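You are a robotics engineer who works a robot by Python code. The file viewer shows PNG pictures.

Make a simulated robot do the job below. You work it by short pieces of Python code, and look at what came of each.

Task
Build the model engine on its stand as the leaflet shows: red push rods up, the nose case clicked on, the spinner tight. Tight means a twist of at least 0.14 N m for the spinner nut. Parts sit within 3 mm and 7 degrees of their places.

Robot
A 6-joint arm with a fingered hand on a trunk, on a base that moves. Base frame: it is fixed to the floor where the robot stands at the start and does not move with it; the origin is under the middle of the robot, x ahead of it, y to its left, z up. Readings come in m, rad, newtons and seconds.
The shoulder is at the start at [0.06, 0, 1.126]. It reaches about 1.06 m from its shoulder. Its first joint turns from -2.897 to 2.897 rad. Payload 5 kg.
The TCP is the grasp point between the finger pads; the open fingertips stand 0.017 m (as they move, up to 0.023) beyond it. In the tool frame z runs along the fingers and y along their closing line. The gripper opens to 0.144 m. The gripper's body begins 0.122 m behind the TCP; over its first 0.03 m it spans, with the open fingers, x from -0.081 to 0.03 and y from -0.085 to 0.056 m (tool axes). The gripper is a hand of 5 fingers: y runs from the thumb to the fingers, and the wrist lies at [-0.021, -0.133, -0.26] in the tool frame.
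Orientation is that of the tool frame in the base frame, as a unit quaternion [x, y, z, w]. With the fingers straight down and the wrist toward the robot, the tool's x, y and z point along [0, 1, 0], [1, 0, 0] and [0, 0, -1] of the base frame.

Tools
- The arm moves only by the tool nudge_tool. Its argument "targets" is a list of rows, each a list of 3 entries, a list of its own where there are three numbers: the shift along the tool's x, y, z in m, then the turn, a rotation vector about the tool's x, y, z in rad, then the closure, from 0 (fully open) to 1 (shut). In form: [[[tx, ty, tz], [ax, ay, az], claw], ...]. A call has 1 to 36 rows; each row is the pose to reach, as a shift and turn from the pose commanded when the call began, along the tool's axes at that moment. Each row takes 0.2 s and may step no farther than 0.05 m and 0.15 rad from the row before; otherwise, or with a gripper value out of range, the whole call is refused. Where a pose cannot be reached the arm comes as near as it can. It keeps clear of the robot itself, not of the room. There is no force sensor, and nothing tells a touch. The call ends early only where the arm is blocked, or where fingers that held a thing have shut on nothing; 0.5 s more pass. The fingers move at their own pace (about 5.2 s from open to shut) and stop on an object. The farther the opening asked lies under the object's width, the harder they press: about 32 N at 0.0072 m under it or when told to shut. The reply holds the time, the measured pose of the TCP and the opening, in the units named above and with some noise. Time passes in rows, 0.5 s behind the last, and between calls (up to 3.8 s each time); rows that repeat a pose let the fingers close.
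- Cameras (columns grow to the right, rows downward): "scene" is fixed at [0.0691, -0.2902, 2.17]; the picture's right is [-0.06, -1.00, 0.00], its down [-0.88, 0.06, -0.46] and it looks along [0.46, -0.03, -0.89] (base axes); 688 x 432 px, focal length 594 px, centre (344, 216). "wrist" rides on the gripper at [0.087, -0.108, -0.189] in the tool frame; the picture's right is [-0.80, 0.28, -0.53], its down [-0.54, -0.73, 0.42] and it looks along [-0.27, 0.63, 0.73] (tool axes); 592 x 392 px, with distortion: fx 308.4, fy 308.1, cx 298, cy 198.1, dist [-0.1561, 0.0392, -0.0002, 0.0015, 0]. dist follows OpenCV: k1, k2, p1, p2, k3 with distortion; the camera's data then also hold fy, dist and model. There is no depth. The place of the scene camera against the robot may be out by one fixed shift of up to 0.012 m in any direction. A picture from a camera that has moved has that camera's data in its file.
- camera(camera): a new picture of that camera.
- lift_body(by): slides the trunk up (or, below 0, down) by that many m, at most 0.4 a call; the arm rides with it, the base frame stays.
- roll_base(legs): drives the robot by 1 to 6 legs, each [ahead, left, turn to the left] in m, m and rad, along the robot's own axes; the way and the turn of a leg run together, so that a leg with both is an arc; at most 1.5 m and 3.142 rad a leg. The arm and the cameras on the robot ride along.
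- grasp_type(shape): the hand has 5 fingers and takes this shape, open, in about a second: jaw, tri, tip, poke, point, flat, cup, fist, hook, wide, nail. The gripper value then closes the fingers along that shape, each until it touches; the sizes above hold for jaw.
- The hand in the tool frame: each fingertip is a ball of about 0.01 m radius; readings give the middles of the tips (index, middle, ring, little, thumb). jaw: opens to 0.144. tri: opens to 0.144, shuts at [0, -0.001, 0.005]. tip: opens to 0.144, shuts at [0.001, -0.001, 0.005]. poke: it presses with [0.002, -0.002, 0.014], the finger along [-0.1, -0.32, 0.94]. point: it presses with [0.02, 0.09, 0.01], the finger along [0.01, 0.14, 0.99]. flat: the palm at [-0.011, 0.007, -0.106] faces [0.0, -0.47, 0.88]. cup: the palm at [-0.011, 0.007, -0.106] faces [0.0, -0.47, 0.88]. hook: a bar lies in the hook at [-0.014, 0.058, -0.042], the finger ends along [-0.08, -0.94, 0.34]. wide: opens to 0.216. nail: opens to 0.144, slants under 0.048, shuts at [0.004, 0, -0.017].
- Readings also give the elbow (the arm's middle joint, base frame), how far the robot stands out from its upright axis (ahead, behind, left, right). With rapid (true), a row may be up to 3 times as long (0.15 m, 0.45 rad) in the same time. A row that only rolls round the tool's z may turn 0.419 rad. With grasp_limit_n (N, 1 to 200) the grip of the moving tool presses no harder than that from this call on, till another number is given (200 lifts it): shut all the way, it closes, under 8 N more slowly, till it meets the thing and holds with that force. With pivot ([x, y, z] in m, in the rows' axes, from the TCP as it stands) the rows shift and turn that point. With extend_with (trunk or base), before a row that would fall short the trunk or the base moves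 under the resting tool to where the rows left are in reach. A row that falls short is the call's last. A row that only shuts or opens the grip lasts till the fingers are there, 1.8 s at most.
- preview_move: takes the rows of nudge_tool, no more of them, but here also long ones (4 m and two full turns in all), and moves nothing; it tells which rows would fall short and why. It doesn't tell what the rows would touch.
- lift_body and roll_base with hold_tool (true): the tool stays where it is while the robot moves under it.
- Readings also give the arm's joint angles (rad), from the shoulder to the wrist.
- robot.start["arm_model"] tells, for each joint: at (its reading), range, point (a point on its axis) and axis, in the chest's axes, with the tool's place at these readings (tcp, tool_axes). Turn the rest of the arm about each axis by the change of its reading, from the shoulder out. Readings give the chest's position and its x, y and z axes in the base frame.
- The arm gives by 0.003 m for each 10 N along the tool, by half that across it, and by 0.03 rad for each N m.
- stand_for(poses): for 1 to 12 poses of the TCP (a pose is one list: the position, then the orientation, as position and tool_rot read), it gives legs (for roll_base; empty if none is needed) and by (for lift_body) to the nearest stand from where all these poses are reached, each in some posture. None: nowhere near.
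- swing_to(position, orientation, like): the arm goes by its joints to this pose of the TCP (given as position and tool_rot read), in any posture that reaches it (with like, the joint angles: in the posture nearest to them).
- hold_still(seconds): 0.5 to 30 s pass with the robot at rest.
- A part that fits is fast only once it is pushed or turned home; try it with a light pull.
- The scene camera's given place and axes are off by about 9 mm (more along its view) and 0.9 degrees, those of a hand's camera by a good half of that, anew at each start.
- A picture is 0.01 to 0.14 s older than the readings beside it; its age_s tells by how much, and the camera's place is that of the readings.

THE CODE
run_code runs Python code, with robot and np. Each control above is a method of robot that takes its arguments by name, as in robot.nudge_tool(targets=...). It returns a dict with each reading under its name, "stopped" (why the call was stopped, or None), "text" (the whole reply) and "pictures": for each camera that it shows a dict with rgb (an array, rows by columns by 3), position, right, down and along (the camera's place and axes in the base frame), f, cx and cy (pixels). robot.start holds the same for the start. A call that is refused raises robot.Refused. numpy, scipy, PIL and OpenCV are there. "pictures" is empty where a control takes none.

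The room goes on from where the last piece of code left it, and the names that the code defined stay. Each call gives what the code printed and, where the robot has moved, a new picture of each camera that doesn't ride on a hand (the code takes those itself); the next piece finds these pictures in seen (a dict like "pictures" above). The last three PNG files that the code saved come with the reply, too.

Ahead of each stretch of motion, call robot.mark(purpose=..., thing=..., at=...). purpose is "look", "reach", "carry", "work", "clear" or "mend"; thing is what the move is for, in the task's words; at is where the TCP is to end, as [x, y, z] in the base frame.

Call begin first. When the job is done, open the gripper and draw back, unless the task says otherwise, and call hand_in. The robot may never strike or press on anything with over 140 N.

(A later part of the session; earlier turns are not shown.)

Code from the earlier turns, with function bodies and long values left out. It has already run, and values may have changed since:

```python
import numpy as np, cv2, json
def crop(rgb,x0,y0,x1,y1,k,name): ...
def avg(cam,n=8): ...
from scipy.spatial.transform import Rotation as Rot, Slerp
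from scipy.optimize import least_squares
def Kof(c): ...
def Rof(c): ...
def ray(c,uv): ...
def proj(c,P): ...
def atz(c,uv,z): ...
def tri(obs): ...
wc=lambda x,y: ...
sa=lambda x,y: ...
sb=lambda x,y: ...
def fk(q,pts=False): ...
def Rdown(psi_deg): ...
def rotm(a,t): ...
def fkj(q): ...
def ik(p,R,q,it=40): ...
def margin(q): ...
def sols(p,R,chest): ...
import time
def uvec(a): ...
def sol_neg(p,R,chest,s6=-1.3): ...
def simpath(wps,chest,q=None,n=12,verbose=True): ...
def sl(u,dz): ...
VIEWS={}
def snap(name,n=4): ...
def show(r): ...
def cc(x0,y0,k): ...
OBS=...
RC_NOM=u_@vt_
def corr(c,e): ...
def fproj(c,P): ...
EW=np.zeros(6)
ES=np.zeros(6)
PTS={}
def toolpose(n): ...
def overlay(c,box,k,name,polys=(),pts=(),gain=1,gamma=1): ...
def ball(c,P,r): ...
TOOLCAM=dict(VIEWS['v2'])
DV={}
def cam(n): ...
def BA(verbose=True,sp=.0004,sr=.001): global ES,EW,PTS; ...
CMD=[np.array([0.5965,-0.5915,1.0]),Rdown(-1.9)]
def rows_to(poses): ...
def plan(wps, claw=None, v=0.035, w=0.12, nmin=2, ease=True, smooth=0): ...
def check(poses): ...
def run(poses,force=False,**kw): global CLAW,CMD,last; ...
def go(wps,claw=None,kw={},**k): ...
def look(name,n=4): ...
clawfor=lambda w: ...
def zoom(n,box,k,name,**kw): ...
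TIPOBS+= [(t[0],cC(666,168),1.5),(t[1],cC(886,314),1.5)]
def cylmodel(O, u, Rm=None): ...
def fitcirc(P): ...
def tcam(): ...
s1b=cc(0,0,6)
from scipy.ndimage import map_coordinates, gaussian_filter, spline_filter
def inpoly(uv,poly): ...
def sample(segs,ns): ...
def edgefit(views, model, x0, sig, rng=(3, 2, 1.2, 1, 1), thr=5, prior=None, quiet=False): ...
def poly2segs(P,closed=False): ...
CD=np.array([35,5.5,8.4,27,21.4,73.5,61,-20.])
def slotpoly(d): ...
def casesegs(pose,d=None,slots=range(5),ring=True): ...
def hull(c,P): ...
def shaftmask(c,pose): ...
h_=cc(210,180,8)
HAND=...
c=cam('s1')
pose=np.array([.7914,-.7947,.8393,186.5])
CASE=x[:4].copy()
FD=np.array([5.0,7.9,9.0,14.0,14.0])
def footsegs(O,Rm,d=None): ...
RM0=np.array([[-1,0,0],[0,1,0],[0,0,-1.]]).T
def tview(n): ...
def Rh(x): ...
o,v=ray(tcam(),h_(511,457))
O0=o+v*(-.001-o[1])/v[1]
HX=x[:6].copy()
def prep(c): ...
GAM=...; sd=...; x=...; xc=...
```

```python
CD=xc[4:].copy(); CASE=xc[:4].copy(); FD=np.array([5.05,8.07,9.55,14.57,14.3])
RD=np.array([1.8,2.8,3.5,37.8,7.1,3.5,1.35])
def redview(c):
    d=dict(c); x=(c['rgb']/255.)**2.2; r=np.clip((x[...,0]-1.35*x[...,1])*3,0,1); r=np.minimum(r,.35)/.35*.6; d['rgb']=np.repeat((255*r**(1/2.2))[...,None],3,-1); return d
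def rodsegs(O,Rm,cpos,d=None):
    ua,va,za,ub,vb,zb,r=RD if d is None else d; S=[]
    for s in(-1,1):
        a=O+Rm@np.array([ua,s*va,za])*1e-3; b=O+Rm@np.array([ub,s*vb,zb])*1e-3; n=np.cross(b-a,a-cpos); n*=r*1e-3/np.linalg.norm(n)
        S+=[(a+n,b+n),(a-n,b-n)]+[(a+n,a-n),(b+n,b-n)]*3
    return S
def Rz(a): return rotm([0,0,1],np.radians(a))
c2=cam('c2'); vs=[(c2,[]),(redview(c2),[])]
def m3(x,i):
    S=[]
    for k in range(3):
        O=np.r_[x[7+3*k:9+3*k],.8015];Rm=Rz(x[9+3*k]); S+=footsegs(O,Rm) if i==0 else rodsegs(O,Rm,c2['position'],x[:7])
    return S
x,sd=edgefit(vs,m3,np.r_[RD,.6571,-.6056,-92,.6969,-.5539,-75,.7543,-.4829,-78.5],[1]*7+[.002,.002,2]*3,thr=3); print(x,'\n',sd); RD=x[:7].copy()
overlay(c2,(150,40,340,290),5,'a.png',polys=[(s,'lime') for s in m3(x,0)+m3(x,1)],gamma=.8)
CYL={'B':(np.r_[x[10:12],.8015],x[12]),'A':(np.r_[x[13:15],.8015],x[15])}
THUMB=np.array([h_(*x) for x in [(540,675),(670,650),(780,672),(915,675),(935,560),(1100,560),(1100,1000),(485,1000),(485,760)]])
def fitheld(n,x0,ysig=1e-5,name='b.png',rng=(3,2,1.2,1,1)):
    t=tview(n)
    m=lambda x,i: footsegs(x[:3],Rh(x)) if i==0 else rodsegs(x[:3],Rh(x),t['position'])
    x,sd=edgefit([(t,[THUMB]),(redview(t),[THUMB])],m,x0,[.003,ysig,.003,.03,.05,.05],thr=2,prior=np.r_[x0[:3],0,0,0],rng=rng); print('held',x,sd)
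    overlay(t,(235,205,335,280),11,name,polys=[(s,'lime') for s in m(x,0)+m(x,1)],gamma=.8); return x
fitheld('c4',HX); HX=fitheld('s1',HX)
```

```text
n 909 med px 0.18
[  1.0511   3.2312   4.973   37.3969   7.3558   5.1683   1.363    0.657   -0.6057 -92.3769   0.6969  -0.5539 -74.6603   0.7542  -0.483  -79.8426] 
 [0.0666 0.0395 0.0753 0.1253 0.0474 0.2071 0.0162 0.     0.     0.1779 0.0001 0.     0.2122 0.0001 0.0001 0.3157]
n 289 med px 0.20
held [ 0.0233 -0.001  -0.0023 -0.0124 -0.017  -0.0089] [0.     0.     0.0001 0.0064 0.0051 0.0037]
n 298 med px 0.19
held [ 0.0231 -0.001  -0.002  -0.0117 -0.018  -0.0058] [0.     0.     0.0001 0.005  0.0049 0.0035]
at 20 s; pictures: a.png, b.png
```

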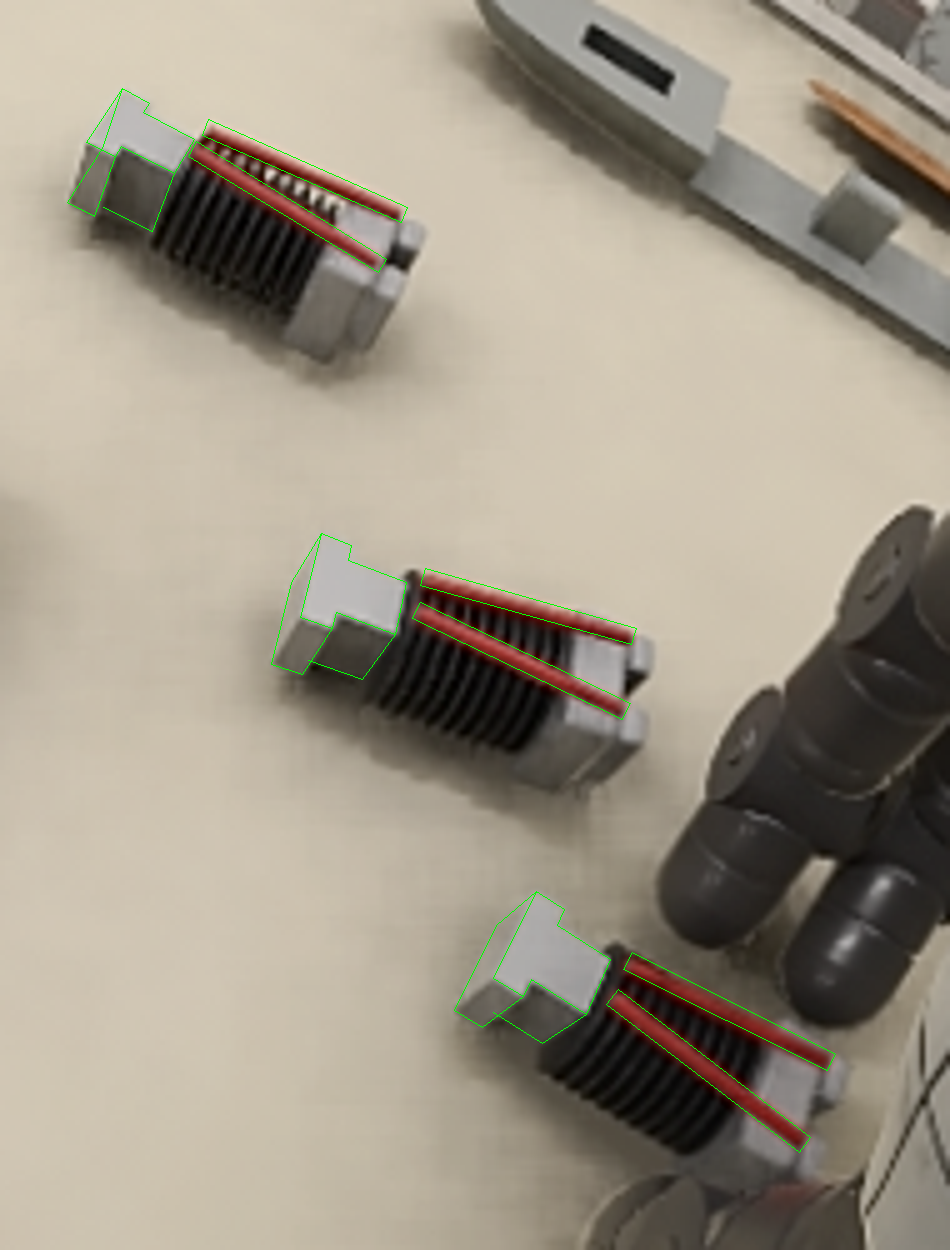

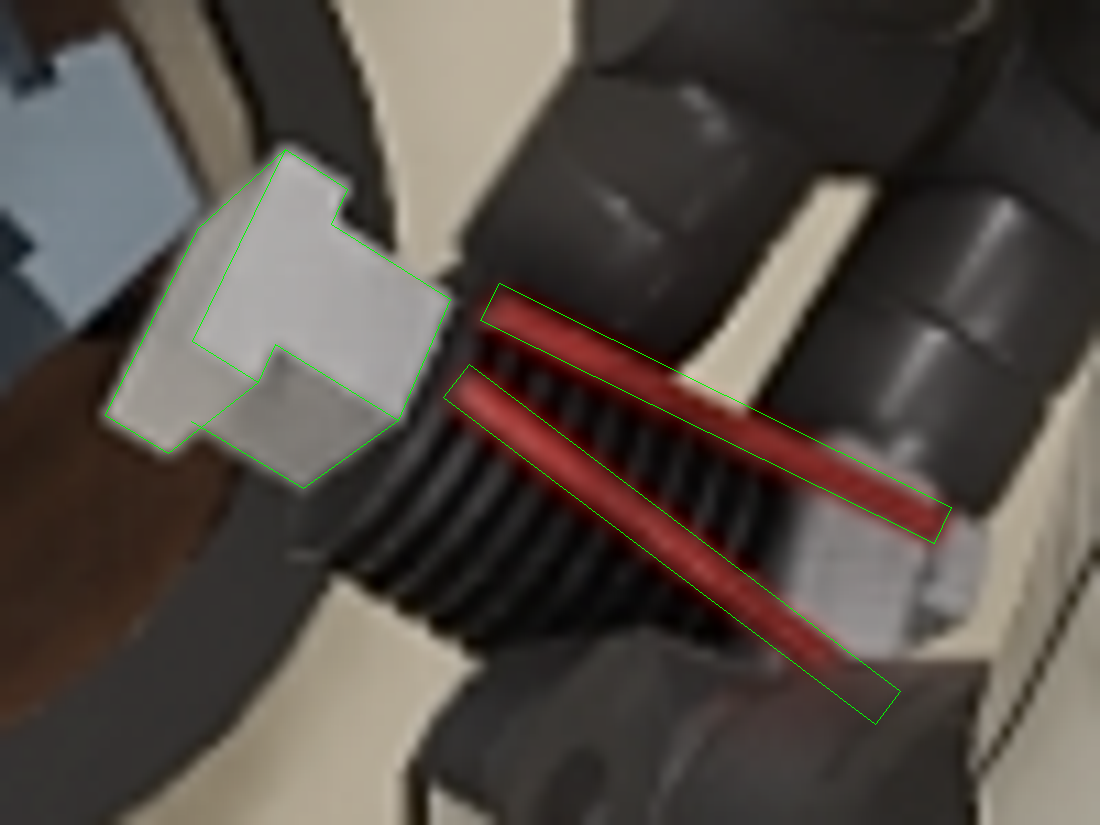

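```python
def slide_depth(x,z):
    o=tcam()['position']; x=x.copy(); x[:3]=o+(x[:3]-o)*(z-o[2])/(x[2]-o[2]); return x
HX=slide_depth(HX,-.0039)
R_O=0.03635
def slot_target(k,dz,case=None,HXx=None):
    case=CASE if case is None else case; h=HX if HXx is None else HXx
    Rm=Rz(case[3]+72*k); O=case[:3]+Rm@[R_O,0,.0141+dz]; Rt=Rm@Rh(h).T; return O-Rt@h[:3],Rt
def cmd_for(n,pt,Rt,gr=1.):
    p,R=toolpose(n); dR=Rot.from_rotvec(gr*Rot.from_matrix(Rt@R.T).as_rotvec()).as_matrix(); return CMD[0]+(pt-p),dR@CMD[1]
FILLED=[]
def cylmask(c,O,Rm): return hull(c,[O+Rm@np.array(x)*1e-3 for x in [(u,v,z) for u in(0,44) for v in(-11.5,11.5) for z in(-18,6)]])
def measure(n,k,rng=(4,2,1.2,1,1),masks=None):
    global HX
    c=corr(VIEWS[n],EW); HX=fitheld(n,HX,name=None)
    ms=[HAND if masks is None else masks,shaftmask(c,CASE)]+[cylmask(c,CASE[:3]+Rz(CASE[3]+72*j)@[R_O,0,0],Rz(CASE[3]+72*j)) for j in FILLED]
    sl=[j for j in range(5) if j not in FILLED]
    x,sd=edgefit([(c,ms)],lambda x,i:casesegs(x,slots=sl),CASE,[.003,.003,.001,.5],thr=2,rng=rng); print('case',x,'d mm',np.round((x-CASE)[:3]*1e3,2),sd[:3]*1e3)
    p,R=toolpose(n); Rm=Rz(x[3]+72*k); Rc=R@Rh(HX); O=p+R@HX[:3]
    B=Rm.T@(O+Rc@[-.012,0,-.0141]-x[:3])-[R_O-.012,0,0]
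    print('bar bottom vs slot (radial, tang, up) mm',np.round(B*1e3,2),'rot deg',np.round(np.degrees(Rot.from_matrix(Rm.T@Rc).as_rotvec()),2))
    overlay(c,(150,160,340,330),6,'a.png',polys=[(s,'lime') for s in casesegs(x)]+[(s,'yellow') for s in footsegs(O,Rc)],gamma=.8)
    overlay(c,(215,205,305,285),12,'b.png',gamma=.8)
    VIEWS[n]['case']=x; VIEWS[n]['B']=B; return x,B
pt,Rt=slot_target(0,.008); print(pt)
pc,Rc=cmd_for('s1',pt,Rt)
r=go([(pc+[0,0,.02],Rc),(pc,Rc)],v=.02,smooth=1)
look('s2',8); x,B=measure('s2',0)
```

```text
[ 0.7317 -0.8038  0.8571]
rows 7 end q [ 0.52  0.56  1.87 -1.3   0.65  1.72] min|q6| 0.48 margin 0.56 err 0.0001 maxstep 0.10
t 21.7 stopped None cmd [ 0.7296 -0.7997  0.8573] meas-cmd mm [ 0.8 -3.   1. ] rot mrad [-0.8 -0.9  0.1] width 0.0195 chest [0.1776, -0.4121, 1.1261]
s2 camTCP-cmd mm [ 3.9 -3.7  1.1] rot [ 0.1 -1.7  5.2] tips [[11.5, 17.4, 4.8], [-11.9, 18.3, 4.6], [0.7, -19.7, 3.7]]
n 270 med px 0.19
held [ 0.0234 -0.0022 -0.0034 -0.0078 -0.0262 -0.0058] [0.     0.     0.0001 0.0059 0.0046 0.0034]
n 1040 med px 0.10
case [  0.7914  -0.794    0.8416 186.3628] d mm [0.26 0.7  2.32] [0.0153 0.0211 0.0453]
bar bottom vs slot (radial, tang, up) mm [-1.01  0.29  6.49] rot deg [ 0.14 -0.45  0.47]
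at 22 s; pictures: scene, a.png, b.png
```

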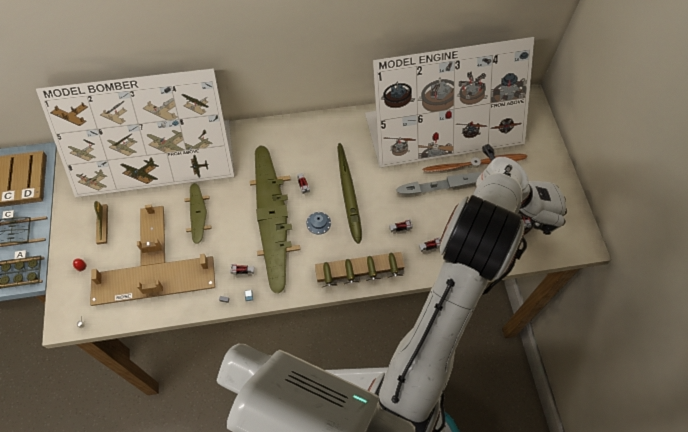

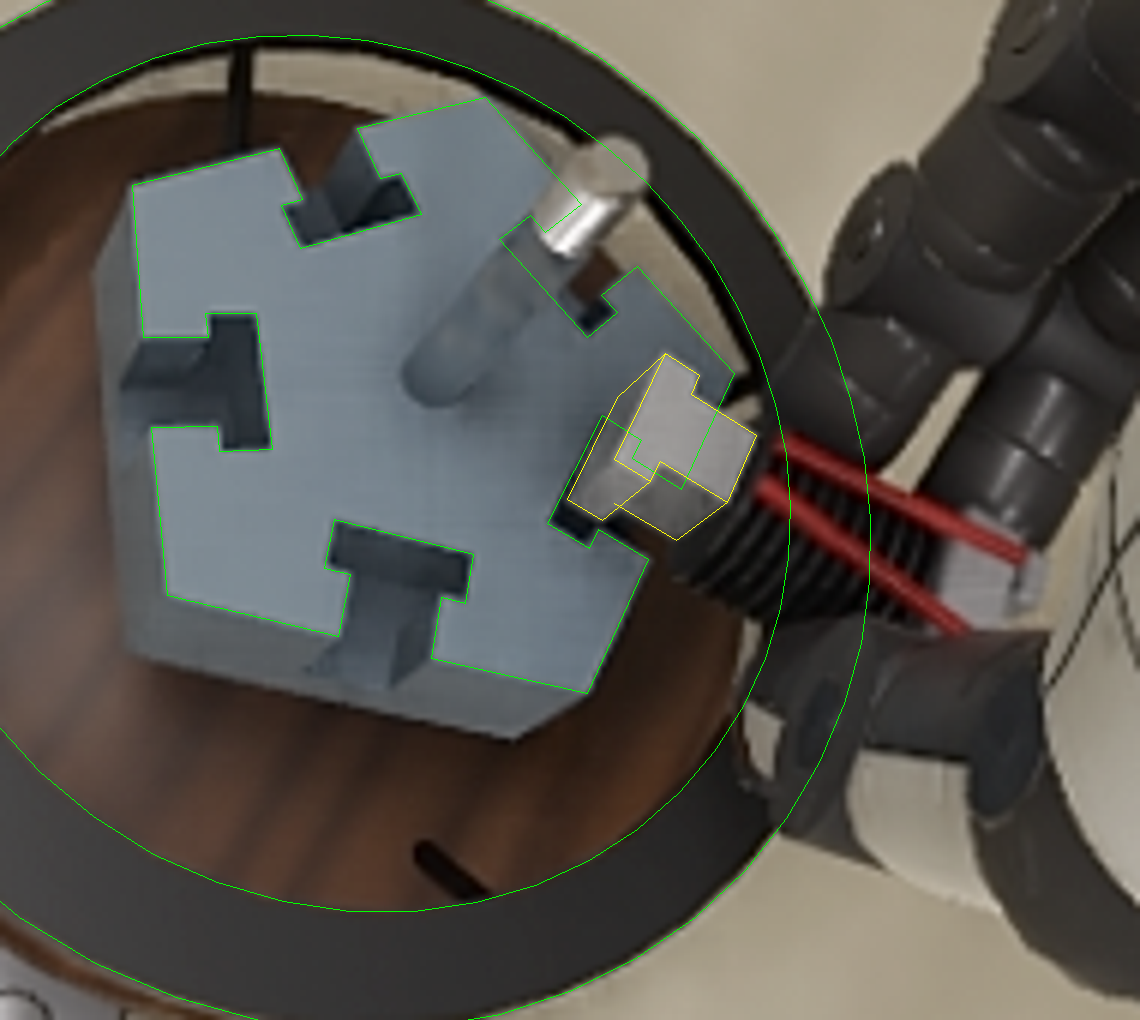

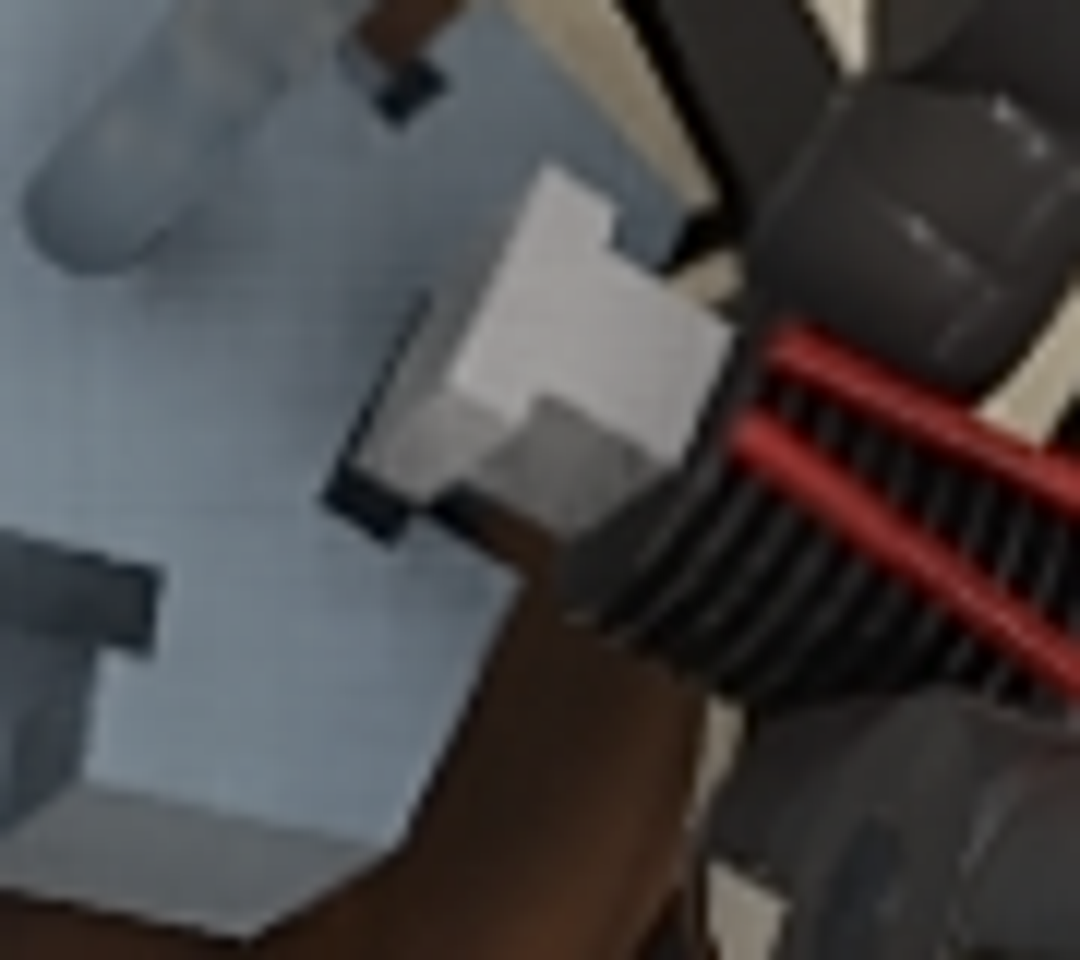

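```python
cS=cam('S')
x,sd=edgefit([(cS,[shaftmask(cS,CASE)])],lambda x,i:casesegs(x[:4],CD*x[4]),np.r_[CASE,1],[.003,.003,.00001,.5,.03],thr=1,rng=(2,1.2,1,1)); print(x,sd)
overlay(cS,(478,175,550,245),14,'a.png',polys=[(s,'lime') for s in casesegs(x[:4],CD*x[4])],gamma=.7)
crop(VIEWS['s2']['rgb'],0,0,200,200,6,'b.png')
for n in VIEWS:
    if not n.startswith('S'):
        p,R=toolpose(n); print(n,np.round(R.T@(p-VIEWS[n]['tcp'])*1e3,1),np.round((p-VIEWS[n]['tcp'])*1e3,1))
```

```text
n 210 med px 0.10
[  0.7922  -0.7944   0.8393 186.2822   0.9756] [0.0001 0.0001 0.     0.2989 0.0015]
w0 [0.5 0.8 1.7] [ 0.8  0.5 -1.7]
v1 [0.6 2.5 2. ] [ 2.5  0.5 -2. ]
v2 [1.1 1.5 0.5] [ 1.5  1.1 -0.5]
c1 [0.8 2.4 2.5] [ 2.5  0.7 -2.5]
c2 [1.  2.5 0.7] [ 2.6  0.9 -0.7]
c2b [1.  2.5 0.7] [ 2.6  0.9 -0.7]
c3 [0.4 1.6 0.7] [ 1.7  0.4 -0.7]
c4 [-0.4  1.8  1.2] [ 1.7 -0.5 -1.2]
s1 [1.7 0.7 0.1] [ 1.8  0.1 -0.1]
s2 [ 3.   1.1 -0.1] [ 3.1 -0.7  0.2]
at 22 s; pictures: a.png, b.png
```

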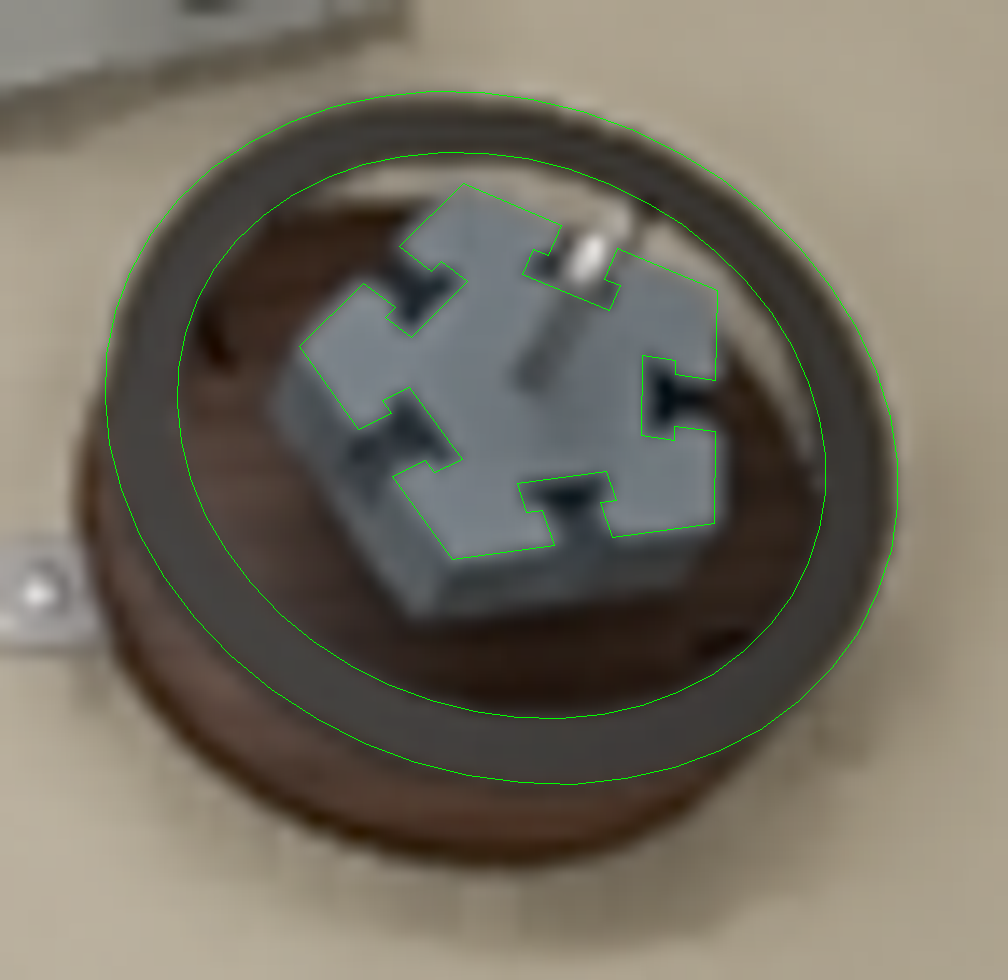

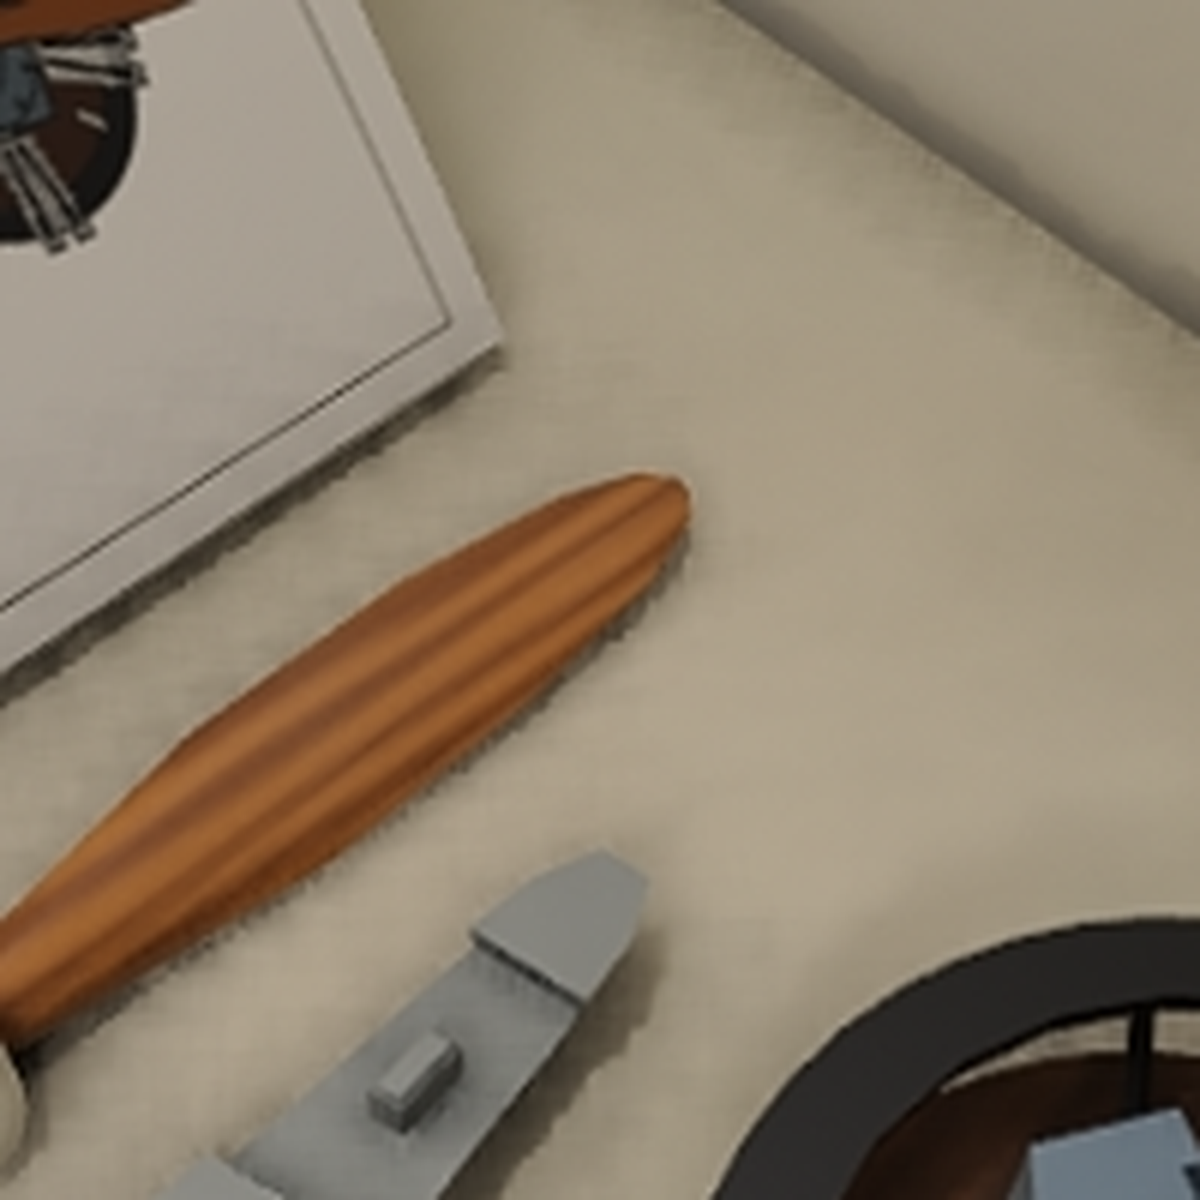

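```python
SIG={}
def BA(verbose=True,sp=.0007,sr=.002,show=()):
    global EW,ES,PTS
    names=[n for n in OBS if len(OBS[n])>1]
    X0=np.array([PTS[n] if n in PTS else tri([(cam(v),uv) for v,uv in OBS[n].items()])[0] for n in names])
    vs=sorted({v for n in names for v in OBS[n]}); ws=[v for v in vs if not v.startswith('S')]; o=12+6*len(ws)
    idx={v:[i for i,n in enumerate(names) if v in OBS[n]] for v in vs}; uvs={v:np.array([OBS[names[i]][v] for i in idx[v]]) for v in vs}
    sg={v:np.array([SIG.get(names[i],.4) for i in idx[v]])[:,None] for v in vs}
    base={v:(np.array(VIEWS[v]['position']),Rof(VIEWS[v]),{k:VIEWS[v][k] for k in VIEWS[v] if k in('f','fy','cx','cy','dist')}) for v in vs}
    def res(x):
        X=x[o:].reshape(-1,3); D=x[12:o].reshape(-1,6); out=[x[:3]/.005,x[3:6]/.009,x[6:9]/.011,x[9:12]/.015,(D/([sp]*3+[sr]*3)).ravel()]
        for v in vs:
            e=x[6:12] if v.startswith('S') else x[:6]+D[ws.index(v)]; p,R,c=base[v]
            c['position']=p+R@e[:3]; c['right'],c['down'],c['along']=(R@cv2.Rodrigues(e[3:].copy())[0]).T
            out.append(((fproj(c,X[idx[v]])-uvs[v])/sg[v]).ravel())
        c=corr(TOOLCAM,x[:6])
        for P,uv,s_ in TIPOBS: out.append((fproj(c,P)[0]-uv)/s_)
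        return np.concatenate(out)
    s=least_squares(res,np.r_[EW,ES,np.concatenate([DV.get(v,np.zeros(6)) for v in ws]),X0.ravel()],loss='soft_l1',f_scale=2,x_scale=.01,max_nfev=40)
    EW=s.x[:6];ES=s.x[6:12];X=s.x[o:].reshape(-1,3); PTS=dict(zip(names,X)); DV.update(zip(ws,s.x[12:o].reshape(-1,6)))
    sd=np.sqrt(np.diag(np.linalg.inv(s.jac.T@s.jac)))
    print('cost',s.cost,len(s.fun),'EW',EW,sd[:6],'tool',RC_NOM@EW[:3]);print('ES',ES,sd[6:12]); 
    for v in ws: print(v,np.round(DV[v]*1e3,1),end='; ')
    print()
    for i,n in enumerate(names):
        if verbose or n in show: print('%-10s'%n,X[i],{v:round(float(np.linalg.norm(fproj(cam(v),X[i])[0]-uv)),1) for v,uv in OBS[n].items()})
def casepts(x,scale=1):
    Rm=Rot.from_rotvec([x[4],x[5],0]).as_matrix() if len(x)>4 else np.eye(3)
    return [x[:3]+Rm@Rz(x[3]+72*k)@np.array(p)*1e-3*scale for k in range(5) for p in([CD[0],CD[0]*np.tan(np.pi/5),0],[CD[5],0,CD[7]])]
def casesegs6(x,**k):
    Rm=Rot.from_rotvec([x[4],x[5],0]).as_matrix(); return [(x[:3]+Rm@(a-x[:3]),x[:3]+Rm@(b-x[:3])) for a,b in casesegs(x[:4],**k)]
def addcase(n,masks,x0=None,**k):
    c=cam(n); x0=CASE if x0 is None else x0
    x,sd=edgefit([(c,masks+[shaftmask(c,x0)])],lambda x,i:casesegs6(x,**k),np.r_[x0,0,0],[.005,.005,.005,1,.02,.02],thr=2); print(n,x)
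    for j,P in enumerate(casepts(x)): OBS.setdefault('K%d'%j,{})[n]=fproj(c,P)[0]; SIG['K%d'%j]=.1
for i in range(1,5): OBS.pop('k%d'%i,None)
for j,P in enumerate(casepts(x[:4],x[4])): OBS.setdefault('K%d'%j,{})['S']=fproj(cS,P)[0]
addcase('s1',[HAND]); addcase('s2',[HAND],VIEWS['s2']['case'])
def fitcyl(n,O,u,zs=.004,rng=(3,2,1.2,1,1),masks=[]):
    c=cam(n); m=lambda x,i: footsegs(x[:3],Rz(x[3])) if i==0 else rodsegs(x[:3],Rz(x[3]),c['position'])
    x,sd=edgefit([(c,masks),(redview(c),masks)],m,np.r_[O,u],[.004,.004,zs,2],thr=3,rng=rng,quiet=True); return x,sd
CYL['C']=(np.array([.657,-.6057,.8015]),-92.4)
for n in ('v2','c1','c2','c3'):
    for k,(O,u) in CYL.items():
        if (n,k)==('c1','C'): continue
        x,sd=fitcyl(n,O,u); print(n,k,x)
        for j,p in enumerate([(-.008,0,-.004),(.02,0,.005)]): OBS.setdefault(k+'m%d'%j,{})[n]=fproj(cam(n),x[:3]+Rz(x[3])@p)[0]; SIG[k+'m%d'%j]=.2
OBS['pegR']['s2']=s1b(415,1072); OBS['leafBR']['s2']=s1b(502,341); OBS['leafBR'].pop('S'); OBS['frameBR']={'s1':s1b(929,450),'s2':s1b(451,322)}
t=time.time();BA(False,show=['K%d'%j for j in range(10)]+['Am0','Bm0','Cm0','Am1','Bm1','Cm1','hub','pegR','leafBR','lug','stickFbot','leafBL','tabFR']);print(time.time()-t)
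K=np.array([PTS['K%d'%j] for j in range(10)]); print(fitcirc(K[1::2])[1]/CD[5],K[::2].mean(0))
print([np.linalg.norm(PTS[k+'m0']-PTS[k+'m1'])/np.hypot(.028,.009) for k in 'ABC'])
```

```text
n 768 med px 0.10
s1 [  0.7912  -0.7947   0.8394 186.3063  -0.0022   0.006 ]
n 1035 med px 0.10
s2 [  0.7914  -0.794    0.8417 186.3441   0.0001   0.0031]
v2 B [  0.6991  -0.5551   0.7981 -74.4102]
v2 A [  0.7569  -0.4836   0.7986 -79.6385]
v2 C [  0.6579  -0.6065   0.8002 -92.2638]
c1 B [  0.6978  -0.5549   0.7999 -74.7705]
c1 A [  0.7563  -0.4836   0.7994 -80.    ]
c2 B [  0.6974  -0.554    0.8008 -74.6578]
c2 A [  0.7553  -0.4826   0.8005 -79.7778]
c2 C [  0.6565  -0.6054   0.8023 -92.3859]
c3 B [  0.6983  -0.5547   0.8009 -74.7297]
c3 A [  0.757   -0.4833   0.8    -80.2211]
c3 C [  0.6581  -0.6062   0.801  -92.4399]
cost 35.104774018890694 344 EW [ 0.0011  0.0078  0.0017  0.0002 -0.0074 -0.0081] [0.001  0.0009 0.0017 0.0023 0.0023 0.0031] tool [-0.0056 -0.0043  0.0039]
ES [ 0.0037 -0.0085  0.0076 -0.0032  0.0094 -0.021 ] [0.0057 0.0061 0.0031 0.0041 0.0036 0.0026]
c1 [ 0.6  0.1 -0.6  0.3  1.2  1.8]; c2 [ 0.2 -0.   0.8 -0.2  0.8  1.3]; c3 [-0.1  0.2 -0.4 -0.5 -0.4 -0.8]; s1 [-0.4  0.  -0.  -0.6 -2.8  1.1]; s2 [ 0.   0.5 -0.  -0.7  0.7 -0.1]; v1 [-0.2 -0.  -0.2 -1.3  0.6 -1.9]; v2 [ 0.4 -0.2  0.4  0.7  0.5  0.1]; w0 [-0.1 -0.  -0.1  1.3 -0.7 -1.7]; 
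stickFbot  [ 0.9172 -0.2134  0.7805] {'v1': 0.1, 'v2': 0.1}
leafBL     [ 0.948  -0.4594  0.7822] {'v2': 0.4, 'S': 0.3, 'w0': 1.2, 'c1': 0.4}
lug        [ 0.7826 -0.7155  0.7825] {'v2': 0.9, 'S': 0.5, 's1': 0.7}
tabFR      [ 0.6454 -1.0244  0.7853] {'v2': 0.3, 'S': 0.1, 'v1': 0.4}
hub        [ 0.9502 -0.7246  0.7923] {'s1': 0.0, 'S': 0.0}
pegR       [ 0.9033 -0.7629  0.8013] {'s1': 0.1, 'S': 0.2, 's2': 0.1}
leafBR     [ 1.0092 -0.875   0.7837] {'s1': 0.2, 's2': 0.1}
K0         [ 0.7592 -0.8203  0.8454] {'S': 0.0, 's1': 0.0, 's2': 0.0}
K1         [ 0.7174 -0.8001  0.8262] {'S': 0.0, 's1': 0.0, 's2': 0.0}
K2         [ 0.8075 -0.8304  0.8451] {'S': 0.0, 's1': 0.0, 's2': 0.0}
K3         [ 0.7754 -0.8637  0.8259] {'S': 0.0, 's1': 0.0, 's2': 0.0}
K4         [ 0.832  -0.7876  0.8447] {'S': 0.0, 's1': 0.0, 's2': 0.0}
K5         [ 0.8538 -0.8285  0.8251] {'S': 0.0, 's1': 0.0, 's2': 0.0}
K6         [ 0.7986 -0.751   0.8451] {'S': 0.0, 's1': 0.0, 's2': 0.0}
K7         [ 0.8443 -0.7429  0.8251] {'S': 0.1, 's1': 0.0, 's2': 0.0}
K8         [ 0.7537 -0.7713  0.8454] {'S': 0.0, 's1': 0.0, 's2': 0.0}
K9         [ 0.7599 -0.7254  0.826 ] {'S': 0.0, 's1': 0.0, 's2': 0.0}
Bm0        [ 0.6963 -0.5479  0.7959] {'v2': 0.1, 'c1': 0.0, 'c2': 0.1, 'c3': 0.0}
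Bm1        [ 0.7039 -0.5748  0.8045] {'v2': 0.1, 'c1': 0.1, 'c2': 0.1, 'c3': 0.1}
Am0        [ 0.7549 -0.4768  0.7954] {'v2': 0.0, 'c1': 0.0, 'c2': 0.1, 'c3': 0.0}
Am1        [ 0.7601 -0.5041  0.804 ] {'v2': 0.0, 'c1': 0.0, 'c2': 0.0, 'c3': 0.0}
Cm0        [ 0.6592 -0.5993  0.7955] {'v2': 0.0, 'c2': 0.0, 'c3': 0.0}
Cm1        [ 0.6581 -0.6273  0.8043] {'v2': 0.1, 'c2': 0.1, 'c3': 0.1}
4.234952926635742
0.000973322321268949 [ 0.7902 -0.7921  0.8451]
[np.float64(0.9904068594237166), np.float64(0.9945333682826024), np.float64(1.0008104715401347)]
at 22 s; pictures: none, as the robot has not moved
```

```python
CD=CD*0.9735; CASE=np.array([.7902,-.7921,.845,186.35]); R_O=.0357
t=tcam(); o,v=ray(t,h_(511,457)); HX[:3]=o+v*(-.0022-o[2])/v[2]; print(HX)
for n in('c4','s1','s2'): fitheld(n,HX,ysig=.003,name=None)
HX=slide_depth(fitheld('s2',HX,name=None),-.0022)
x,B=measure('s2',0)
```

```text
[ 0.0226 -0.0003 -0.0022 -0.0078 -0.0262 -0.0058]
n 292 med px 0.19
held [ 0.0229 -0.001  -0.0029 -0.0184 -0.0184 -0.0119] [0.0001 0.0002 0.0004 0.0057 0.0043 0.0031]
n 299 med px 0.18
held [ 0.0226 -0.0009 -0.0024 -0.0083 -0.0219 -0.0107] [0.0001 0.0002 0.0004 0.0048 0.0041 0.003 ]
n 267 med px 0.19
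held [ 0.0224 -0.0011 -0.0022 -0.0046 -0.0223 -0.0035] [0.0001 0.0002 0.0004 0.0058 0.0049 0.0034]
n 273 med px 0.19
held [ 0.0221 -0.0003 -0.001  -0.0132 -0.0271 -0.0042] [0.     0.     0.0001 0.0061 0.0051 0.0037]
n 266 med px 0.20
held [ 0.0224 -0.0011 -0.0021 -0.0047 -0.0227 -0.0038] [0.     0.     0.0001 0.0058 0.0045 0.0033]
n 1035 med px 0.10
case [  0.7906  -0.7925   0.8452 186.4221] d mm [ 0.44 -0.44  0.19] [0.0149 0.0206 0.0443]
bar bottom vs slot (radial, tang, up) mm [-0.02  3.01  1.64] rot deg [ 0.31 -0.25  0.53]
at 22 s; pictures: a.png, b.png
```

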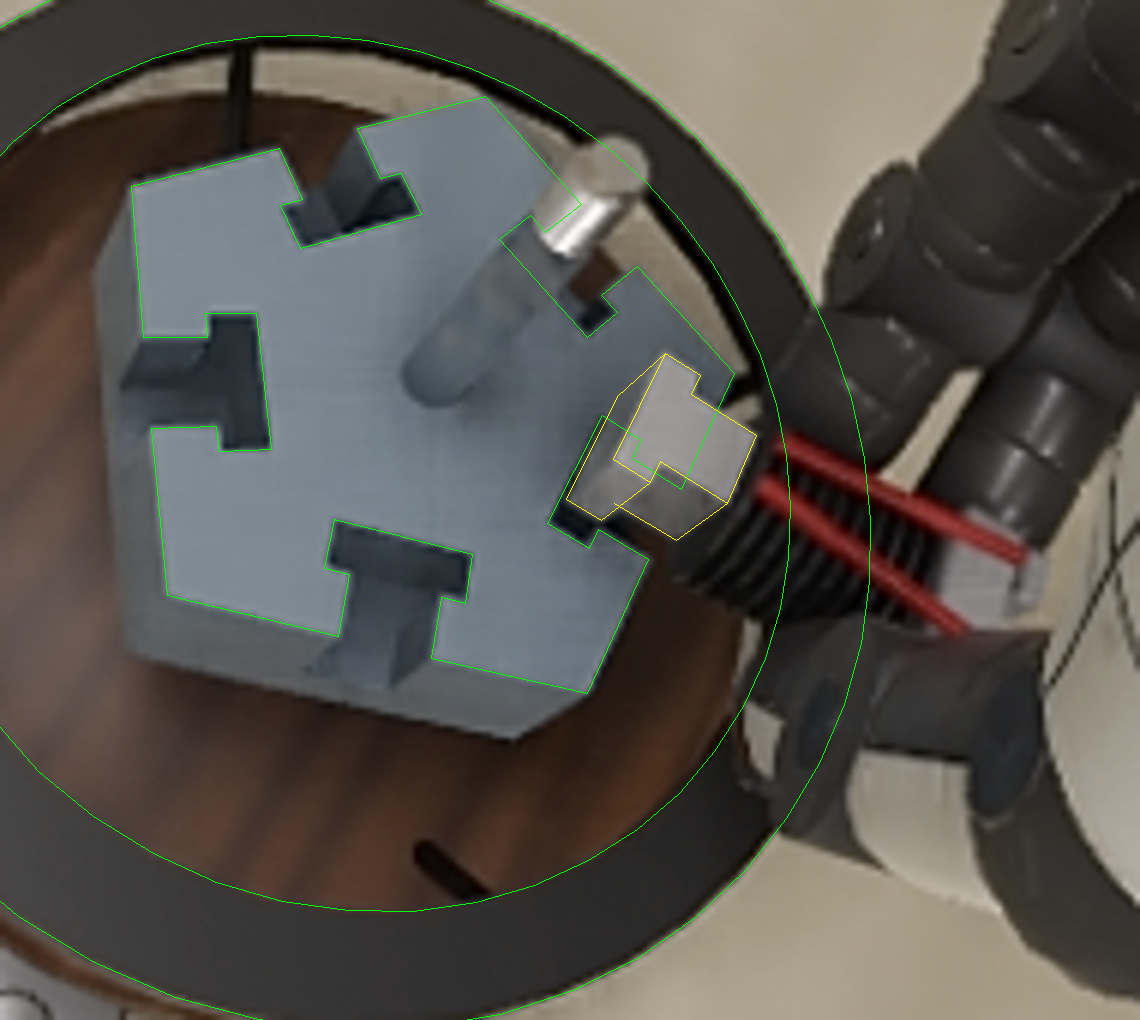

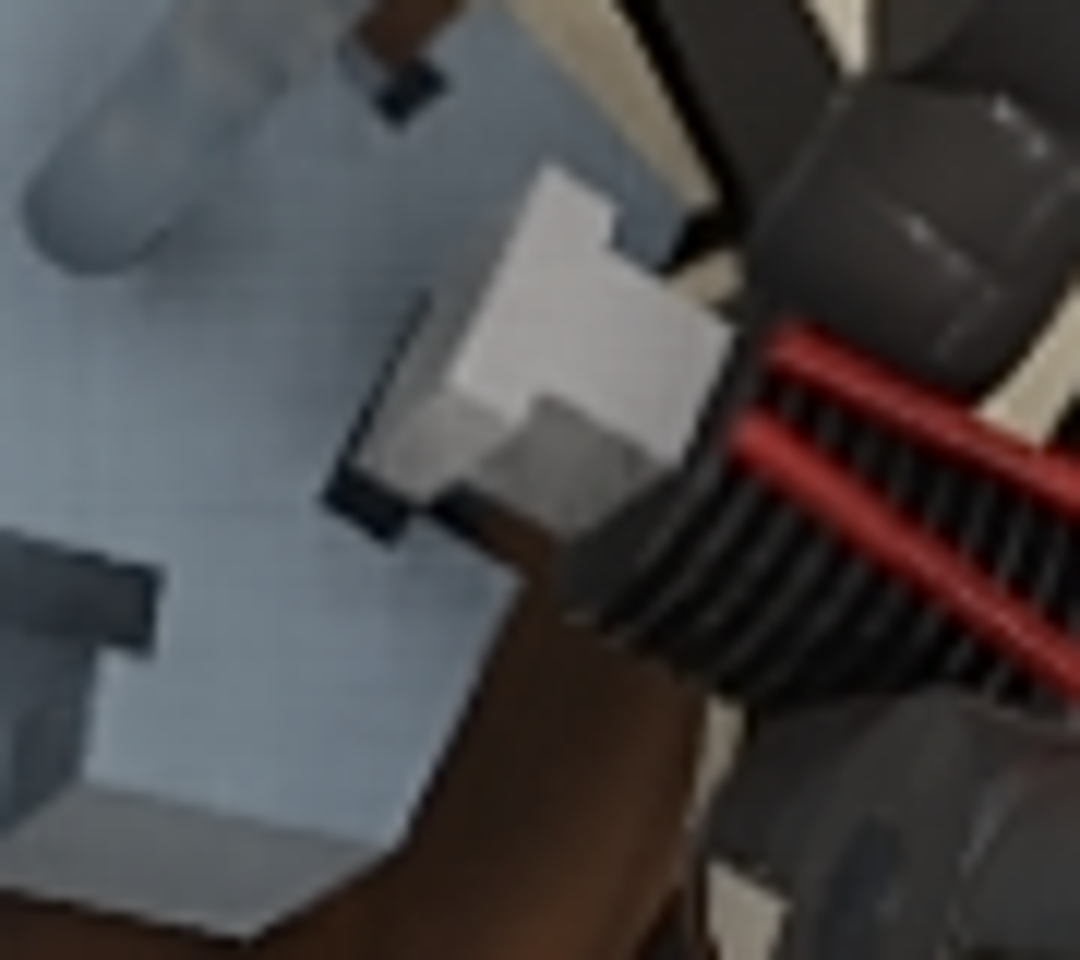

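```python
def step(k,d,rot=(0,0,0),n=2,claw=None,**kw):
    Rm=Rz(CASE[3]+72*k); dR=Rot.from_rotvec(Rm@np.radians(rot)).as_matrix(); piv=CMD[0]+CMD[1]@(HX[:3]+Rh(HX)@[-.012,0,-.014])
    return go([(piv+dR@(CMD[0]-piv)+Rm@np.array(d)*1e-3,dR@CMD[1])],nmin=n,ease=False,claw=claw,kw=kw)
step(0,[0,-3.0,-0.3],(0,0,-.4))
look('s3',8); x,B=measure('s3',0)
```

```text
rows 2 end q [ 0.51  0.56  1.88 -1.3   0.66  1.73] min|q6| 0.65 margin 0.69 err 0.0001 maxstep 0.02
t 22.4 stopped None cmd [ 0.7292 -0.7965  0.857 ] meas-cmd mm [-0.6 -3.4  1.3] rot mrad [-0.8 -1.   1.1] width 0.0195 chest [0.1776, -0.4121, 1.1261]
s3 camTCP-cmd mm [ 1.9 -4.2  0.9] rot [-0.4  0.1  0.7] tips [[11.5, 17.4, 4.8], [-11.9, 18.3, 4.6], [0.7, -19.7, 3.7]]
n 270 med px 0.19
held [ 0.0224 -0.0011 -0.0021 -0.0004 -0.0154  0.0027] [0.     0.     0.0001 0.0056 0.0043 0.0031]
n 1039 med px 0.10
case [  0.7898  -0.7925   0.8449 186.3523] d mm [-0.36 -0.35 -0.14] [0.015  0.0207 0.0446]
bar bottom vs slot (radial, tang, up) mm [1.18 0.63 1.48] rot deg [0.58 0.06 0.31]
at 22 s; pictures: scene, a.png, b.png
```

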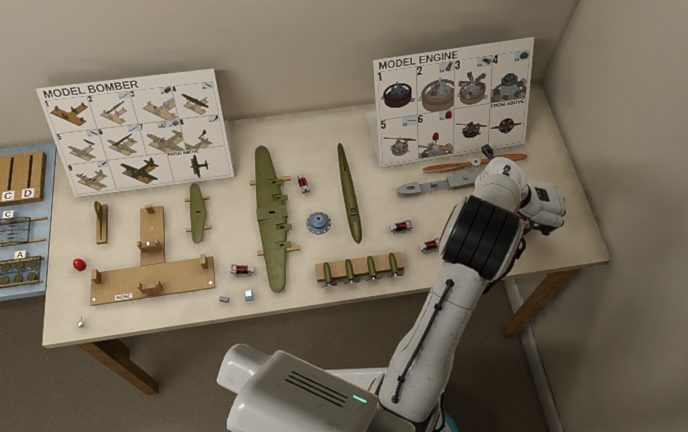

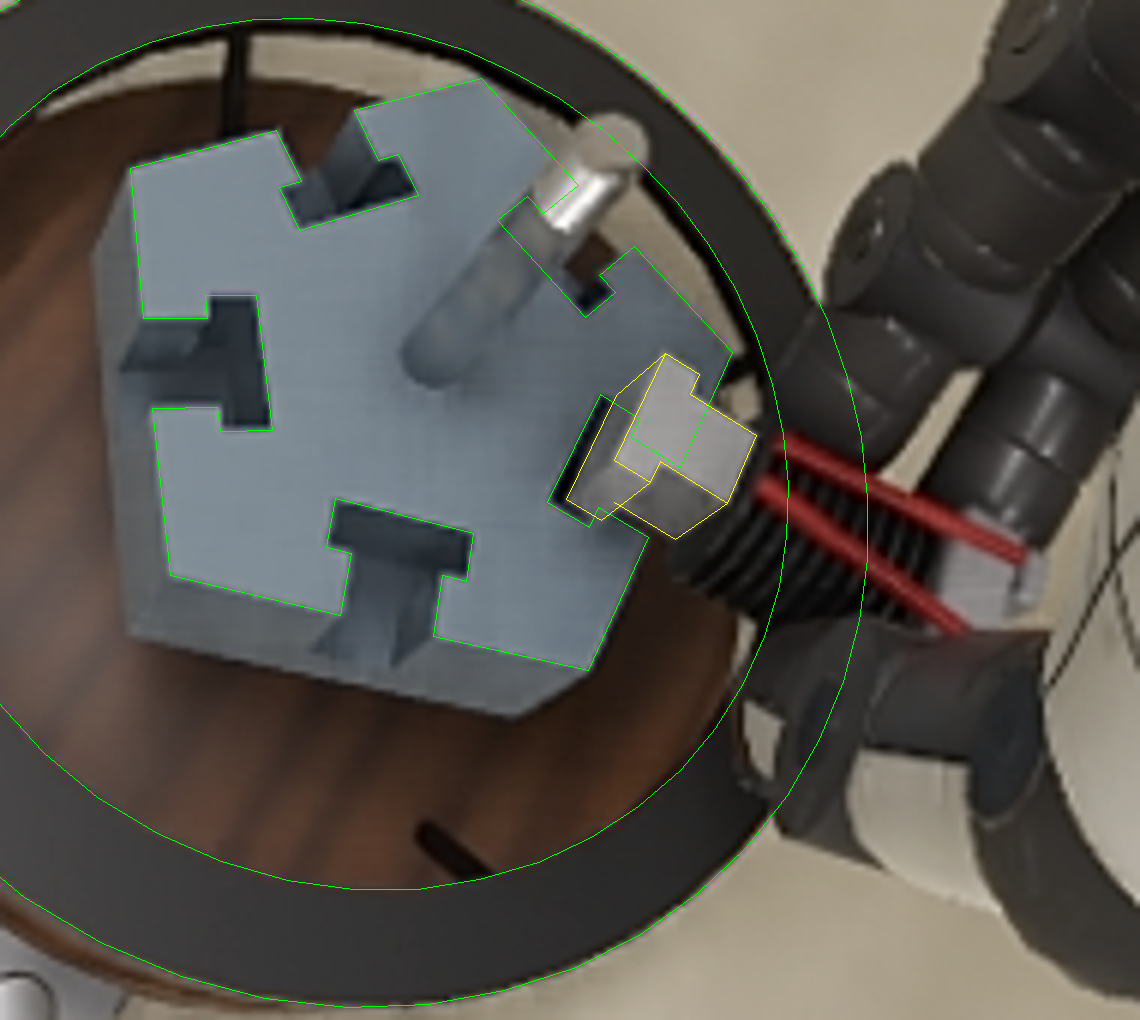

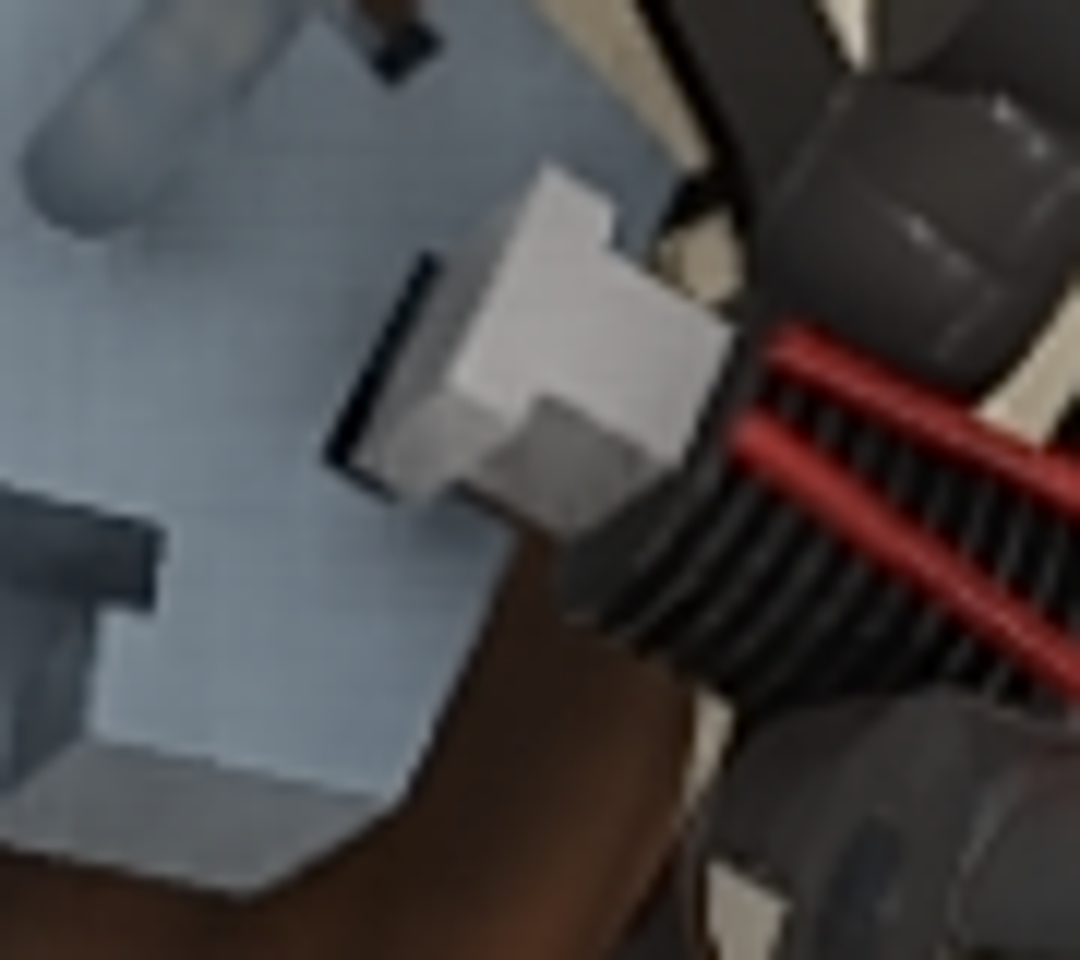

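```python
step(0,[-1.0,-0.6,-1.3])
look('s4',8); x,B=measure('s4',0)
```

```text
rows 2 end q [ 0.51  0.57  1.88 -1.3   0.66  1.73] min|q6| 0.66 margin 0.69 err 0.0000 maxstep 0.01
t 23.1 stopped None cmd [ 0.7302 -0.7958  0.8557] meas-cmd mm [-0.3 -3.   1.2] rot mrad [-0.8 -1.   1.1] width 0.0195 chest [0.1776, -0.4122, 1.1261]
s4 camTCP-cmd mm [ 0.9 -4.2  1.4] rot [-1.1 -0.3  1.7] tips [[11.5, 17.4, 4.8], [-11.9, 18.3, 4.6], [0.7, -19.7, 3.7]]
n 285 med px 0.19
held [ 0.0224 -0.0011 -0.0024 -0.0087 -0.0096 -0.0045] [0.     0.     0.0001 0.0058 0.0044 0.0031]
n 1037 med px 0.10
case [  0.7893  -0.7926   0.8455 186.4455] d mm [-0.91 -0.55  0.52] [0.015  0.0209 0.0444]
bar bottom vs slot (radial, tang, up) mm [ 0.5  -0.29  0.33] rot deg [ 0.14  0.41 -0.13]
at 23 s; pictures: scene, a.png, b.png
```

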